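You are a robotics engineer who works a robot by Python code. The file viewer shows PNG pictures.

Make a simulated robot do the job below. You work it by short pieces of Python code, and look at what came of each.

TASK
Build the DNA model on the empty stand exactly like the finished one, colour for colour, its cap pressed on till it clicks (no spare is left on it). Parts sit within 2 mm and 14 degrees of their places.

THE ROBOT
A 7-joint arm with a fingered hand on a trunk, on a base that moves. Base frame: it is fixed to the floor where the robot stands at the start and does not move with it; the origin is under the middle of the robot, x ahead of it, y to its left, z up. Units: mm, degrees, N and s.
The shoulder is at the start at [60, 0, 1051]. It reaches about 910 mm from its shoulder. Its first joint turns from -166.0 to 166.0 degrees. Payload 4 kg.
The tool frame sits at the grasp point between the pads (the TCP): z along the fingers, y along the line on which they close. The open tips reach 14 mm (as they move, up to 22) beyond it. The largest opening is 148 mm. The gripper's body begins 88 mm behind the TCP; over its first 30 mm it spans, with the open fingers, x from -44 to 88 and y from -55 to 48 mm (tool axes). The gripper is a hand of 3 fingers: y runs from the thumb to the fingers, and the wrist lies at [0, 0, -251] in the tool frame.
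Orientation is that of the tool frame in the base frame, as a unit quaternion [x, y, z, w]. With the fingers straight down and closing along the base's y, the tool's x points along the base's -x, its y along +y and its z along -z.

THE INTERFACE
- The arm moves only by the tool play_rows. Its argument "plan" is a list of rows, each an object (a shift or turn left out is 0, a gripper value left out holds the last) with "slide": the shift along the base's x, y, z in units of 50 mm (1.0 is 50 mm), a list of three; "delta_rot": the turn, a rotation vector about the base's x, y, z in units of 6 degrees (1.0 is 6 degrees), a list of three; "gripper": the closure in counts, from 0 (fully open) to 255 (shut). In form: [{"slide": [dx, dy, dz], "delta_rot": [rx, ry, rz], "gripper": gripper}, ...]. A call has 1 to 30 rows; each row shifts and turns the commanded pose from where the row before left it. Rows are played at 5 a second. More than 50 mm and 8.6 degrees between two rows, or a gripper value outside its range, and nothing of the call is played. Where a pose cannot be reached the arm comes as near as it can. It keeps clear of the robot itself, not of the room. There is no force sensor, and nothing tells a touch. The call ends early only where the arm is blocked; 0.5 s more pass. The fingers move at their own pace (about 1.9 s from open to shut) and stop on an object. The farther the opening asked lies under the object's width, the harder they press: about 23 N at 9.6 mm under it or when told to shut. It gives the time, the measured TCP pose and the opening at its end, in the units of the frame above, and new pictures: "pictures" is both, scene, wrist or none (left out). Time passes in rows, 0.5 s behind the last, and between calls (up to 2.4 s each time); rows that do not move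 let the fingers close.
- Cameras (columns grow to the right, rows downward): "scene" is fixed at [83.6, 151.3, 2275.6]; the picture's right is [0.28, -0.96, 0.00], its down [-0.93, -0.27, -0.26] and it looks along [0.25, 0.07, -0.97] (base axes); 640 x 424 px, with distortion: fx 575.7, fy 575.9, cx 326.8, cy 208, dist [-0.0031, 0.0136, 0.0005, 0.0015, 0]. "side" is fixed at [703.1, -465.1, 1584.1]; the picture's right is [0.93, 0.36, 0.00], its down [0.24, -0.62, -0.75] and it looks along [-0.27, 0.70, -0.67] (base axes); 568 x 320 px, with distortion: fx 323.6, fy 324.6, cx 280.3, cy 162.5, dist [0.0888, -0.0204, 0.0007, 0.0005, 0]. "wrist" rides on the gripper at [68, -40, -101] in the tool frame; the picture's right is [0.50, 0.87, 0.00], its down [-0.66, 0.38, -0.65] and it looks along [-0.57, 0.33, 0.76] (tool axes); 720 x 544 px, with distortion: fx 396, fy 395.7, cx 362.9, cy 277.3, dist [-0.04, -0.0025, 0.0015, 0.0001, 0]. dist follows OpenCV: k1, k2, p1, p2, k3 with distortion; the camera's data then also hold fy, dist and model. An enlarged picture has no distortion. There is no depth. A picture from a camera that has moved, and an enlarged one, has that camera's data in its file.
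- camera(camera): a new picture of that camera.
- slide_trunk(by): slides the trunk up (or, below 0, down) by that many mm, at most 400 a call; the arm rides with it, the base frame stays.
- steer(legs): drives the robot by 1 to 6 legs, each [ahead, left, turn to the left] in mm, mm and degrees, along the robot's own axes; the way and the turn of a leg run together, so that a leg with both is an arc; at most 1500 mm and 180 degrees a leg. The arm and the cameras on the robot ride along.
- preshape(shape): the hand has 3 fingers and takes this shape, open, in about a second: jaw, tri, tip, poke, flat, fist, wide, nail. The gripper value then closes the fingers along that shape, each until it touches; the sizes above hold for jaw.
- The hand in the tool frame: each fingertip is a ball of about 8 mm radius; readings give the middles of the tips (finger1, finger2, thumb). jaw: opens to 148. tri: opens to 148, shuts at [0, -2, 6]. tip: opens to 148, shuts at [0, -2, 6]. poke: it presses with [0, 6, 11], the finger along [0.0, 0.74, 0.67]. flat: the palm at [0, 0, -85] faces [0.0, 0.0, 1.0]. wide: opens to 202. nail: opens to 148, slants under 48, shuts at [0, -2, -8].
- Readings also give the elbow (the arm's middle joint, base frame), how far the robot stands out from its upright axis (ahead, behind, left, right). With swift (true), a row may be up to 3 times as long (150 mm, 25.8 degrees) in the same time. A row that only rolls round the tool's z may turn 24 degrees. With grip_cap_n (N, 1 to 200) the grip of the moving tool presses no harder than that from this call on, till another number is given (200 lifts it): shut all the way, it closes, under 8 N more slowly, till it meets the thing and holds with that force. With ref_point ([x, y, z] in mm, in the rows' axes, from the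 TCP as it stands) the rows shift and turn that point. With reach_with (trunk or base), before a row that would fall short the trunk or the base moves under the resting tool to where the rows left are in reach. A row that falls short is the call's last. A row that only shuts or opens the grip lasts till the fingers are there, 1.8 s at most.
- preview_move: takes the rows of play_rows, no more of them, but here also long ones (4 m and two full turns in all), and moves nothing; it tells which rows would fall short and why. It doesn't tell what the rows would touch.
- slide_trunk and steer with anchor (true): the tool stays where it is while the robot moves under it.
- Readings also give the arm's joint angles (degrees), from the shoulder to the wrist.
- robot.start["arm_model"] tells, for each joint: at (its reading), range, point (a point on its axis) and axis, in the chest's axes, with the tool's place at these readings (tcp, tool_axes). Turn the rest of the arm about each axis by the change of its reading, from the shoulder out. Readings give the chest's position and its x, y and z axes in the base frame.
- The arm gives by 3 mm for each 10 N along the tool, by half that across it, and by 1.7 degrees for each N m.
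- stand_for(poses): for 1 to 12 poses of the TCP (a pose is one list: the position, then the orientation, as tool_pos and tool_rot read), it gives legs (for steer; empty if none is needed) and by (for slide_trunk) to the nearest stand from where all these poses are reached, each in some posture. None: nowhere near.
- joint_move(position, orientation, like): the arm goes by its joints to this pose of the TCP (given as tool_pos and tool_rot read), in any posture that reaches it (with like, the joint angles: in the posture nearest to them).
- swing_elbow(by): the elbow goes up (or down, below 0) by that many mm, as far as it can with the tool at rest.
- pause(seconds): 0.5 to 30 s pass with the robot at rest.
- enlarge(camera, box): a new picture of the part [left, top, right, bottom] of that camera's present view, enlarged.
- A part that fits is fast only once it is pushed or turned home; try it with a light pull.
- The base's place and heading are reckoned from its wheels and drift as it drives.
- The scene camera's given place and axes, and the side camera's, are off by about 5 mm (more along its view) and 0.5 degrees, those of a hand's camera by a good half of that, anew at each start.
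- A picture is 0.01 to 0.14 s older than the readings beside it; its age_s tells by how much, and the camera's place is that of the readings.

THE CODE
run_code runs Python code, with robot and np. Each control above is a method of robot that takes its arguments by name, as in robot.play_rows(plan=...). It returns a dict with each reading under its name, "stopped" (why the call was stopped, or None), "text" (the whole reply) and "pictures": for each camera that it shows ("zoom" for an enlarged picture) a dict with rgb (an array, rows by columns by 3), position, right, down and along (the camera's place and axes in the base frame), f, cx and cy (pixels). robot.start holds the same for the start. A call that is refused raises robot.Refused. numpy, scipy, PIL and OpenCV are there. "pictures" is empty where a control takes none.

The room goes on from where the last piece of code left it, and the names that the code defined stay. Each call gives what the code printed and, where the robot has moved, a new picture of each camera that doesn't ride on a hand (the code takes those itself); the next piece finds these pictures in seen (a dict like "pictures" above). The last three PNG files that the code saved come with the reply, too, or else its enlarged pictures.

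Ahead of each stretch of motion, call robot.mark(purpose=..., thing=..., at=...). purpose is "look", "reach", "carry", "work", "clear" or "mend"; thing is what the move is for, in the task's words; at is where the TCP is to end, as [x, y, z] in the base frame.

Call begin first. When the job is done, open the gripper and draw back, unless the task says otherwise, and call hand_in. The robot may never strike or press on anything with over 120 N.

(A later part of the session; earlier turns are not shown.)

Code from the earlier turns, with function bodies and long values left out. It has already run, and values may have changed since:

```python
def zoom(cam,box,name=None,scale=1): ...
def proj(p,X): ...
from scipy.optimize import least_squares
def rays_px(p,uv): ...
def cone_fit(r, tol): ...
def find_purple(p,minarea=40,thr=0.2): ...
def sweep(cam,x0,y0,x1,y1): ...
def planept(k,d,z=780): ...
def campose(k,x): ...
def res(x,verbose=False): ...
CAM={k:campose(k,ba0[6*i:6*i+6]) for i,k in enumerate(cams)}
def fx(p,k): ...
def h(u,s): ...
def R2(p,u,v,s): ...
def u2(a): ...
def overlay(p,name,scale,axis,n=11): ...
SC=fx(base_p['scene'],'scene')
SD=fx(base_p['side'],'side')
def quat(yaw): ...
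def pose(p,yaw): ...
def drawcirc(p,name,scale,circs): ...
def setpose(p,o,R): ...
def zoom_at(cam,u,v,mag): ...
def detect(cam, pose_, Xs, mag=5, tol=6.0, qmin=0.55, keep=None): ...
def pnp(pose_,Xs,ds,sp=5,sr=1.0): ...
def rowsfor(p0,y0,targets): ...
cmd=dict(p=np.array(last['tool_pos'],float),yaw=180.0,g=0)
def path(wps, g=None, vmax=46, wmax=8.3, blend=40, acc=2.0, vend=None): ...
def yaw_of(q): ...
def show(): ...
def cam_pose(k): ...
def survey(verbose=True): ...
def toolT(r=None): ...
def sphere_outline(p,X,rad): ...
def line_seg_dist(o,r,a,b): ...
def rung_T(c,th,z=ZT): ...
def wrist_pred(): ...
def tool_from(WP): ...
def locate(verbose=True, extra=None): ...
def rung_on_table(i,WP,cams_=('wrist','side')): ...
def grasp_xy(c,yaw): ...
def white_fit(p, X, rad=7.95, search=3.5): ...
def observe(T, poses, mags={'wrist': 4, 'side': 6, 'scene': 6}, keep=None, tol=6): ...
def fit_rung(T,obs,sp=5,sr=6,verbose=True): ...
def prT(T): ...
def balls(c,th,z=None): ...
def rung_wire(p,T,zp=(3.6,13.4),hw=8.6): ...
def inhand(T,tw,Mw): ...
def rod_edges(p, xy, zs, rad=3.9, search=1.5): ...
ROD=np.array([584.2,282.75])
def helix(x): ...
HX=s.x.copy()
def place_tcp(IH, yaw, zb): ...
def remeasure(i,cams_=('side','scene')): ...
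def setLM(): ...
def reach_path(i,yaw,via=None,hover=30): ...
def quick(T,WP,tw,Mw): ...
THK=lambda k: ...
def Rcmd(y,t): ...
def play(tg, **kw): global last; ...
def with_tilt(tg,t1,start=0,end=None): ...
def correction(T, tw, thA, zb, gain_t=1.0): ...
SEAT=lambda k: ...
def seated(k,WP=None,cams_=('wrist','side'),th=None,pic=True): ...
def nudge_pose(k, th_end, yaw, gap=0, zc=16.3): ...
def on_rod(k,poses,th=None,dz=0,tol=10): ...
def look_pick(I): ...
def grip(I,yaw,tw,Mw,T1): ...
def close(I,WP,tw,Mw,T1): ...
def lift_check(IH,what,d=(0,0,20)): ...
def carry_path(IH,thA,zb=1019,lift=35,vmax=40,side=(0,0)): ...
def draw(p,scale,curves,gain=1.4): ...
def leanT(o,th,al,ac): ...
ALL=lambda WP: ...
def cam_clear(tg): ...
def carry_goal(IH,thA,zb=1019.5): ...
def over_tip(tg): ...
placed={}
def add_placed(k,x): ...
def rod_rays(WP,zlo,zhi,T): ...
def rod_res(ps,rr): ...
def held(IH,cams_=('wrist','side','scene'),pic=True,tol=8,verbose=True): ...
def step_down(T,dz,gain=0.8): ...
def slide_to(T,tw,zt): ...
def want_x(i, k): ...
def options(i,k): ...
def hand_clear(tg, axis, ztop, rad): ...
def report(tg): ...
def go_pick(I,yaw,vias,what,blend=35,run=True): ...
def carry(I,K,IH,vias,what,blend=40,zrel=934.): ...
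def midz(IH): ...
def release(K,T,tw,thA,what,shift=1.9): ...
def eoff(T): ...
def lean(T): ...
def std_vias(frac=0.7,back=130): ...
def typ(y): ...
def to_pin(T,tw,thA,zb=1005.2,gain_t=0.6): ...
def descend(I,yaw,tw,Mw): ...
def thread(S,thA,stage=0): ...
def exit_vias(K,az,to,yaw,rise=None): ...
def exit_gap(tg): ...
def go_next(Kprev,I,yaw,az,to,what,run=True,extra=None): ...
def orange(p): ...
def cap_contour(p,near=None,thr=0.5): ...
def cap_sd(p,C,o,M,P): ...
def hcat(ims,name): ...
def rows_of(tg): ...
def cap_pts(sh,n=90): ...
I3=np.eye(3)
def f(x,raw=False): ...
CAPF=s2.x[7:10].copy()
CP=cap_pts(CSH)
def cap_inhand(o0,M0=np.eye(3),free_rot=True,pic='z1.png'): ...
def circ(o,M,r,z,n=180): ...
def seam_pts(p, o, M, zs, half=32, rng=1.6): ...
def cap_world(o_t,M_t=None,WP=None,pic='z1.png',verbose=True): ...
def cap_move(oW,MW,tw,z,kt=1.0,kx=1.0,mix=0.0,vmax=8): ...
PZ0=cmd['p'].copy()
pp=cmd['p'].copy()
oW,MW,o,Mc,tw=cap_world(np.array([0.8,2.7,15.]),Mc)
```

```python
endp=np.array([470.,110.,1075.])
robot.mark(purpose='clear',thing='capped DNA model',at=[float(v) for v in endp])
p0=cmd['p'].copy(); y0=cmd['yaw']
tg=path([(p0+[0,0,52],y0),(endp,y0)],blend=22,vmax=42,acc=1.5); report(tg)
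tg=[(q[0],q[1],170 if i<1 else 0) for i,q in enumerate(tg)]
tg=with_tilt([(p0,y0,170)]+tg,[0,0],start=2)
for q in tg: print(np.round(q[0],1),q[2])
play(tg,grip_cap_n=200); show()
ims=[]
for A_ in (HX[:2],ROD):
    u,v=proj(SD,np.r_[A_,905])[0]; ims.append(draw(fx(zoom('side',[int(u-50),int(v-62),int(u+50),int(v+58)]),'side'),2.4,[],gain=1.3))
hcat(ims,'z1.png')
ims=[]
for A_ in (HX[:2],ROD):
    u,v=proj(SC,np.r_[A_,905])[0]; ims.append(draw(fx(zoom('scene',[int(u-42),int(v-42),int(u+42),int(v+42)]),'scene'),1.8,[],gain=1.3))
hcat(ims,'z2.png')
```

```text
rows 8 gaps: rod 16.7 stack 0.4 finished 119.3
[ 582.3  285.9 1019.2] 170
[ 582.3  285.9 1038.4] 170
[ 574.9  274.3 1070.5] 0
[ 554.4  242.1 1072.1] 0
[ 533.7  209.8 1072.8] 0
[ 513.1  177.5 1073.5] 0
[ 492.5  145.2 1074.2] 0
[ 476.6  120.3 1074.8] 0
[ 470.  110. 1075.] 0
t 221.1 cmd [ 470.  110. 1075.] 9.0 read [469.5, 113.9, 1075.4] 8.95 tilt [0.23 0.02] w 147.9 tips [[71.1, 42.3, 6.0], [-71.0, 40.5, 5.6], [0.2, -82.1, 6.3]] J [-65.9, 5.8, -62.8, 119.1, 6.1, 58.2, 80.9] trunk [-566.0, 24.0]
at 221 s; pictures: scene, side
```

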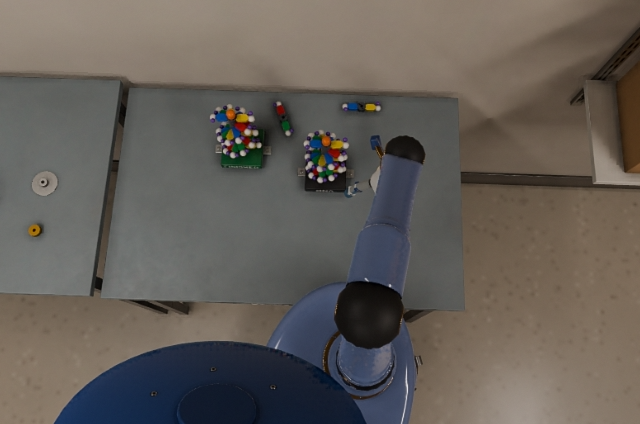

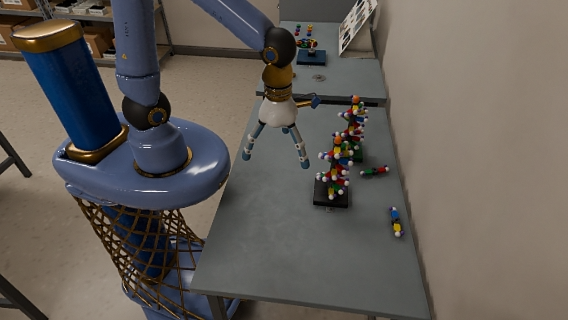

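```python
ims=[]
for A_ in (HX[:2],ROD):
    u,v=proj(SD,np.r_[A_,905])[0]; ims.append(draw(fx(zoom('side',[int(u-50),int(v-62),int(u+50),int(v+58)]),'side'),2.4,[],gain=1.3))
print([i.size for i in ims]); hcat(ims,'cmp_side.png')
ims=[]
for A_ in (HX[:2],ROD):
    u,v=proj(SC,np.r_[A_,905])[0]; ims.append(draw(fx(zoom('scene',[int(u-42),int(v-42),int(u+42),int(v+42)]),'scene'),1.8,[],gain=1.3))
print([i.size for i in ims]); hcat(ims,'cmp_scene.png')
for k in range(11):
    try: on_rod(k,{c:CAM[c] for c in ('side','scene')})
    except Exception as e: print(k,'err',e)
u,v=proj(SD,np.r_[ROD,1005])[0]; prs=fx(zoom_at('side',u,v,14),'side')
u,v=proj(SC,np.r_[ROD,1010])[0]; prc=fx(zoom_at('scene',u,v,12),'scene')
vs=[(p,cap_contour(p,near=proj(p,np.r_[ROD,1013])[0])[0]) for p in (prs,prc)]
s3=least_squares(lambda x: np.concatenate([cap_sd(p,C,x,I3,CP)[0]*w_ for (p,C),w_ in zip(vs,(1,0.7))]),np.r_[ROD,1003.2],loss='cauchy',f_scale=0.15)
print('cap',s3.x,'finished',CAPF,'axis',HX[:2])
u,v=proj(SD,np.r_[HX[:2],1005])[0]; pfs=fx(zoom_at('side',u,v,17),'side')
hcat([draw(pfs,1.5,[]),draw(prs,1.5,[])],'cmp_cap.png')
```

```text
[(1363, 765), (1363, 765)]
[(1152, 759), (1152, 759)]
  level 1: angle off 0.20 (sd 0.22), height off -0.46 (sd 0.48), rest [-0.09 -0.42  0.06 -0.11] ['sia', 'siA', 'sca', 'scA', 'scb', 'scB'] max res 2.49
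  level 2: angle off 0.68 (sd 0.24), height off -0.05 (sd 0.29), rest [-0.31 -0.21  0.27 -0.01] ['sia', 'siA', 'scA', 'scb', 'scB'] max res 2.15
  level 3: angle off 1.70 (sd 0.29), height off -0.48 (sd 0.26), rest [0.13 0.15 0.11 0.04] ['sia', 'siA', 'siB', 'scb', 'scB'] max res 0.07
  level 4: angle off -3.13 (sd 0.95), height off 3.60 (sd 0.76), rest [ 5.57 -1.44  3.04 -1.58] ['sia', 'sib', 'siB', 'scb', 'scB'] max res 0.76
  level 5: angle off 1.92 (sd 0.20), height off -0.38 (sd 0.46), rest [ 0.11 -0.15 -0.32  0.12] ['sib', 'siB', 'sca', 'scb', 'scB'] max res 0.29
  level 6: angle off 1.31 (sd 0.24), height off -0.71 (sd 0.48), rest [-0.17  0.05  0.18  0.13] ['sib', 'siB', 'sca', 'scA', 'scb', 'scB'] max res 2.95
  level 7: angle off 0.06 (sd 0.16), height off -6.05 (sd 0.16), rest [-2.14 -6.91  2.55  0.08] ['sia', 'sib', 'siB', 'sca', 'scA', 'scb'] max res 2.89
  level 8: angle off 0.52 (sd 0.09), height off -3.79 (sd 0.20), rest [ 0.66 -3.64  1.42  0.18] ['sia', 'sib', 'siB', 'sca', 'scA', 'scb', 'scB'] max res 7.27
  level 9: angle off -0.23 (sd 0.07), height off -0.61 (sd 0.09), rest [-0.19 -0.2  -0.02  0.31] ['sia', 'siA', 'sib', 'siB', 'sca', 'scA', 'scb', 'scB'] max res 0.14
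  level 10: angle off -0.40 (sd 0.11), height off -0.43 (sd 0.15), rest [0.26 0.49 0.22 0.31] ['sia', 'siA', 'sib', 'siB', 'sca', 'scA', 'scb', 'scB'] max res 0.38
  level 11: angle off -0.17 (sd 0.07), height off -0.65 (sd 0.10), rest [ 0.07 -0.22 -0.1   0.24] ['sia', 'siA', 'sib', 'sca', 'scA', 'scb', 'scB'] max res 0.08
cap [ 584.34  282.74 1003.27] finished [ 586.24  520.61 1003.19] axis [586.09 520.65]
at 221 s; pictures: cmp_cap.png
```

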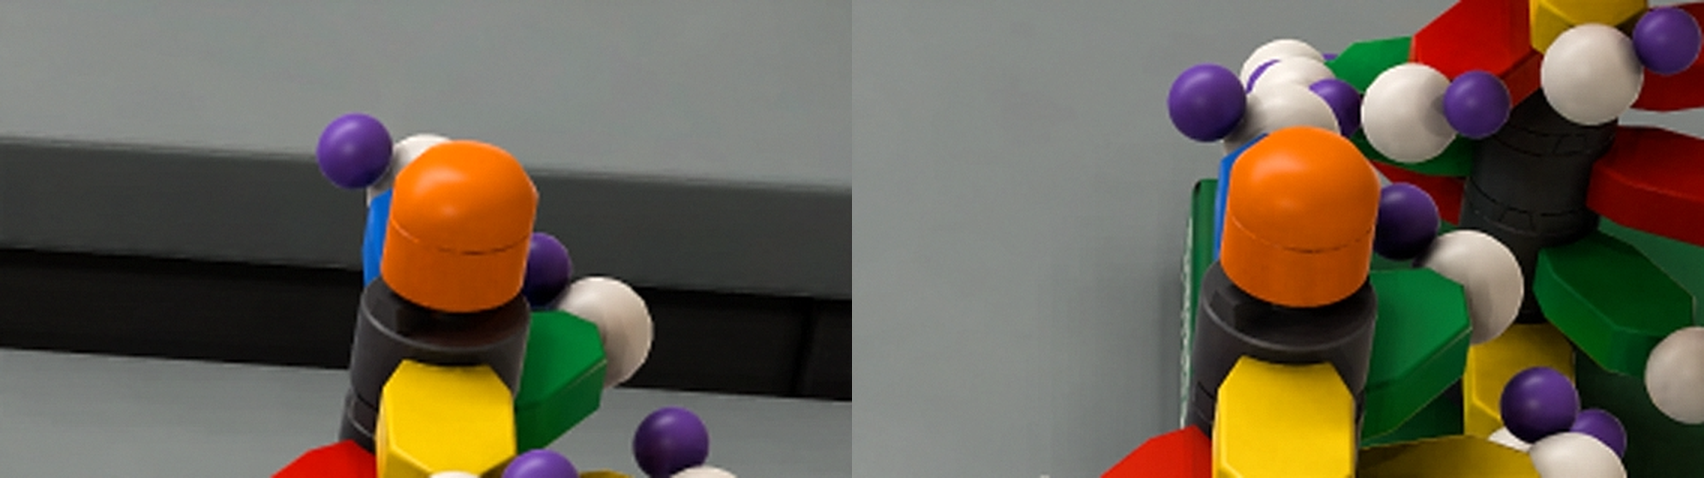

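```python
ims=[]
for A_,hw in ((HX[:2],34),(ROD,40)):
    u,v=proj(SD,np.r_[A_,915])[0]; p=fx(zoom('side',[int(u-hw*1.775),int(v-hw),int(u+hw*1.775),int(v+hw)]),'side')
    a=draw(p,2.6,[],gain=1.3); ims.append(a.crop((a.width//2-400,0,a.width//2+400,a.height)))
hcat(ims,'c1.png')
ims=[]
for A_ in (HX[:2],ROD):
    u,v=proj(SC,np.r_[A_,915])[0]; p=fx(zoom('scene',[int(u-54),int(v-36),int(u+54),int(v+36)]),'scene')
    a=draw(p,1.9,[],gain=1.3); ims.append(a.crop((a.width//2-400,0,a.width//2+400,a.height)))
hcat(ims,'c2.png')
ims=[]
for cam,C_,hw,asp,scl in (('side',SD,40,1.775,2.6),('scene',SC,36,1.5,1.9)):
    u,v=proj(C_,np.r_[ROD,915])[0]; p=fx(zoom(cam,[int(u-hw*asp),int(v-hw),int(u+hw*asp),int(v+hw)]),cam)
    cv=[]
    for k in (3,6,7): cv+=[(c,'cyan') for c,_ in rung_wire(p,rung_T(ROD,THK(k)+placed[k][0],SEAT(k)))[-4:]]
    a=draw(p,scl,cv,gain=1.3); ims.append(a.crop((a.width//2-400,0,a.width//2+400,a.height)))
hcat(ims,'c3.png')
```

```text
at 221 s; pictures: c1.png, c2.png, c3.png
```

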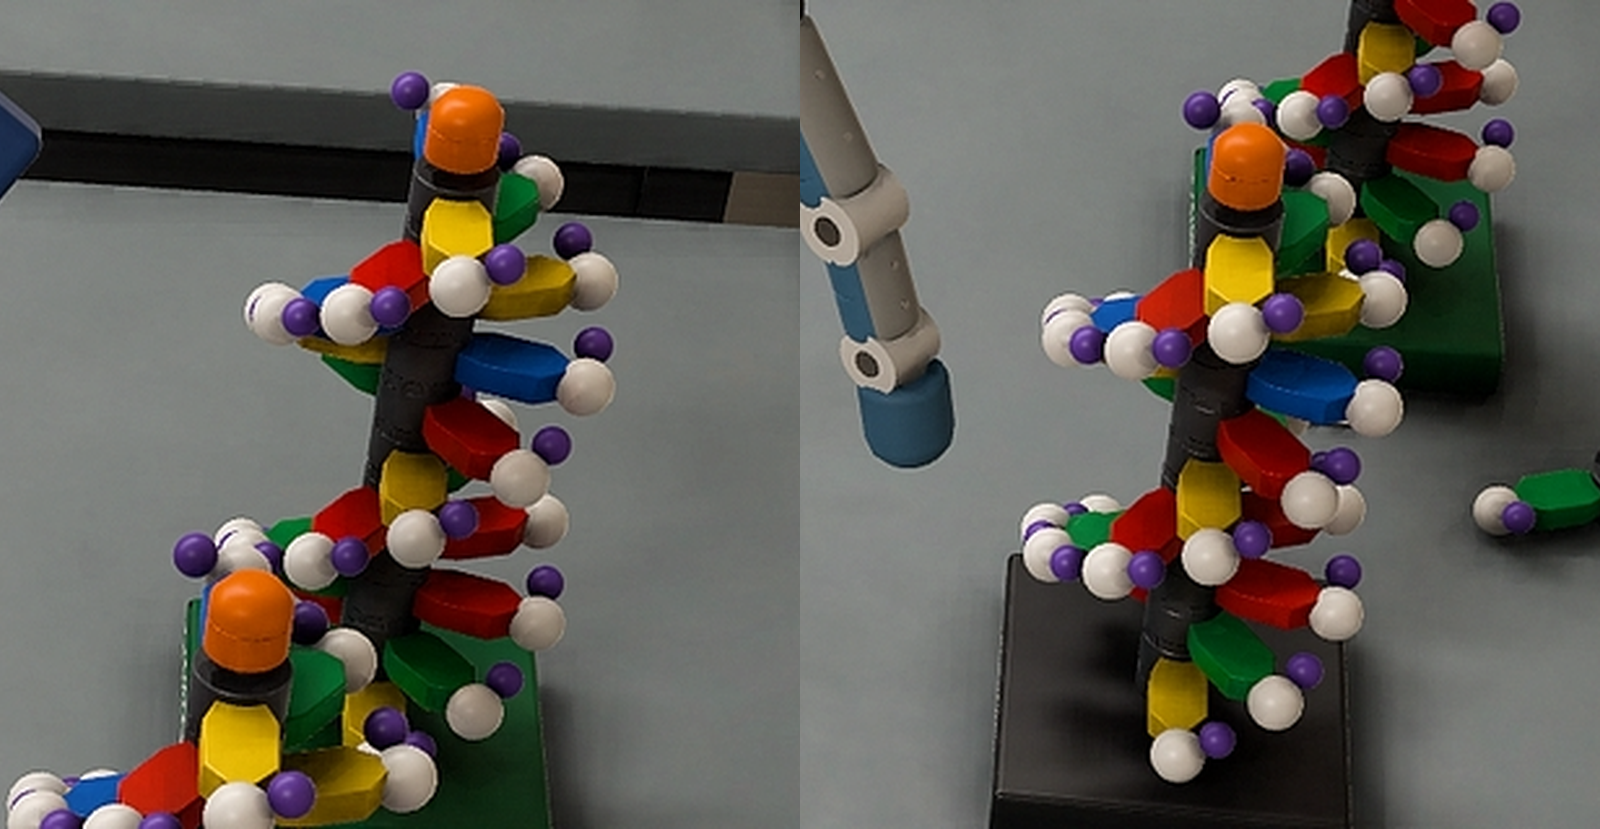

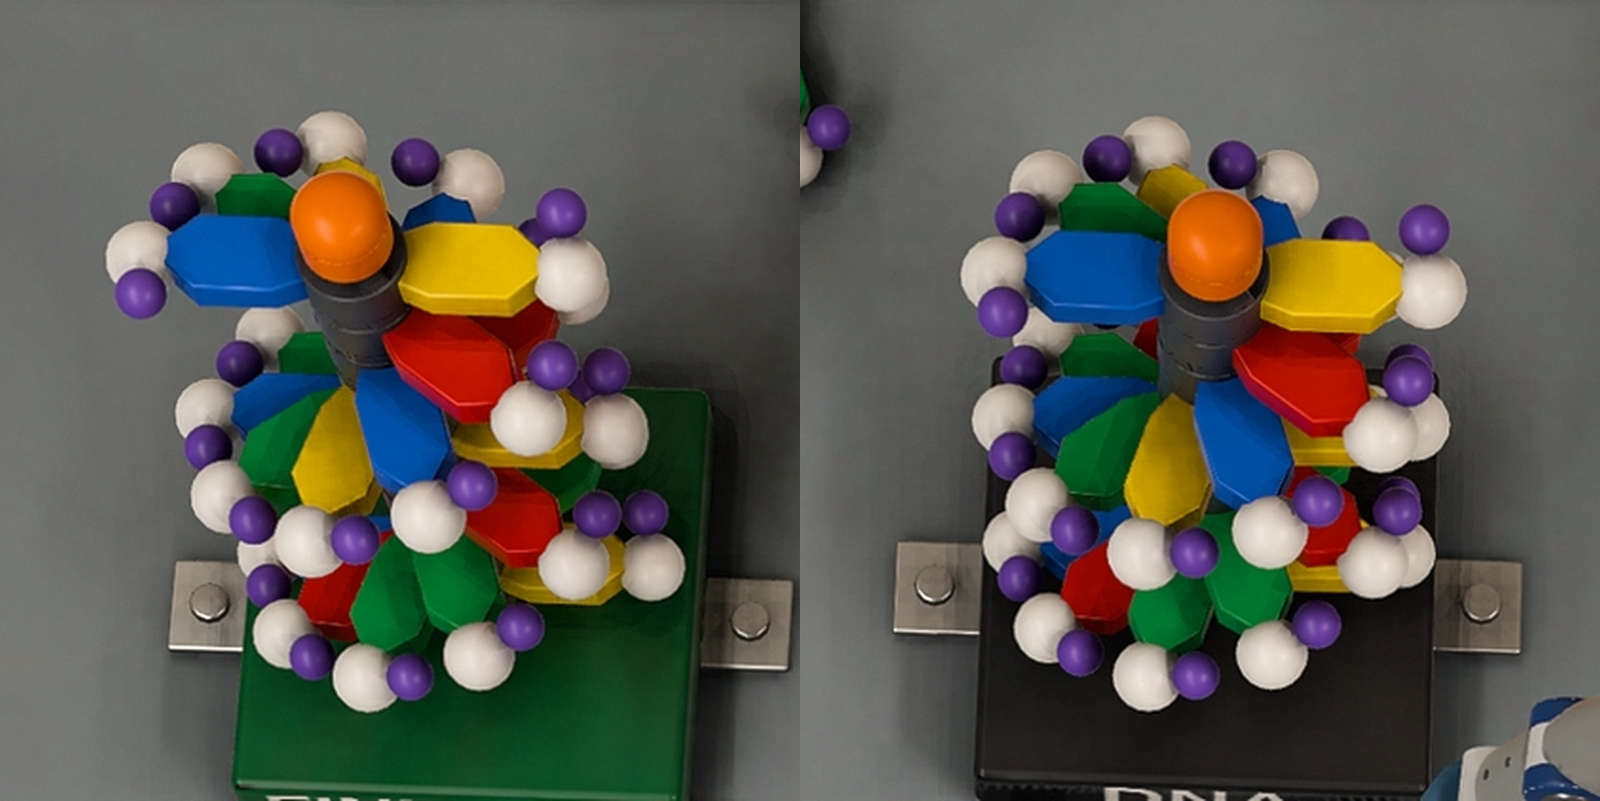

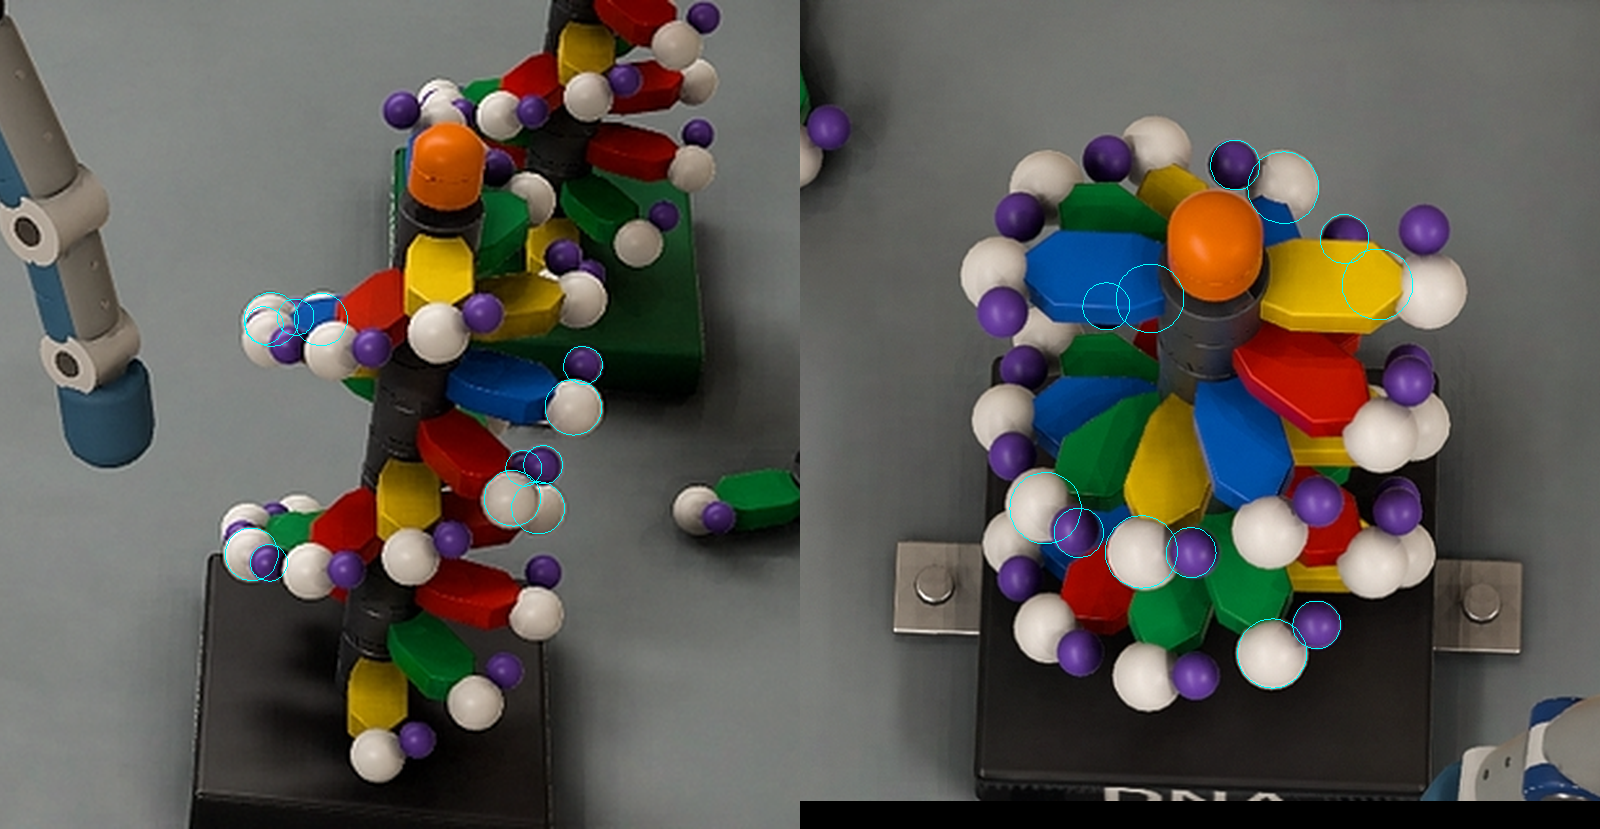

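Request:
hand_in()

```text
Handed in.
```

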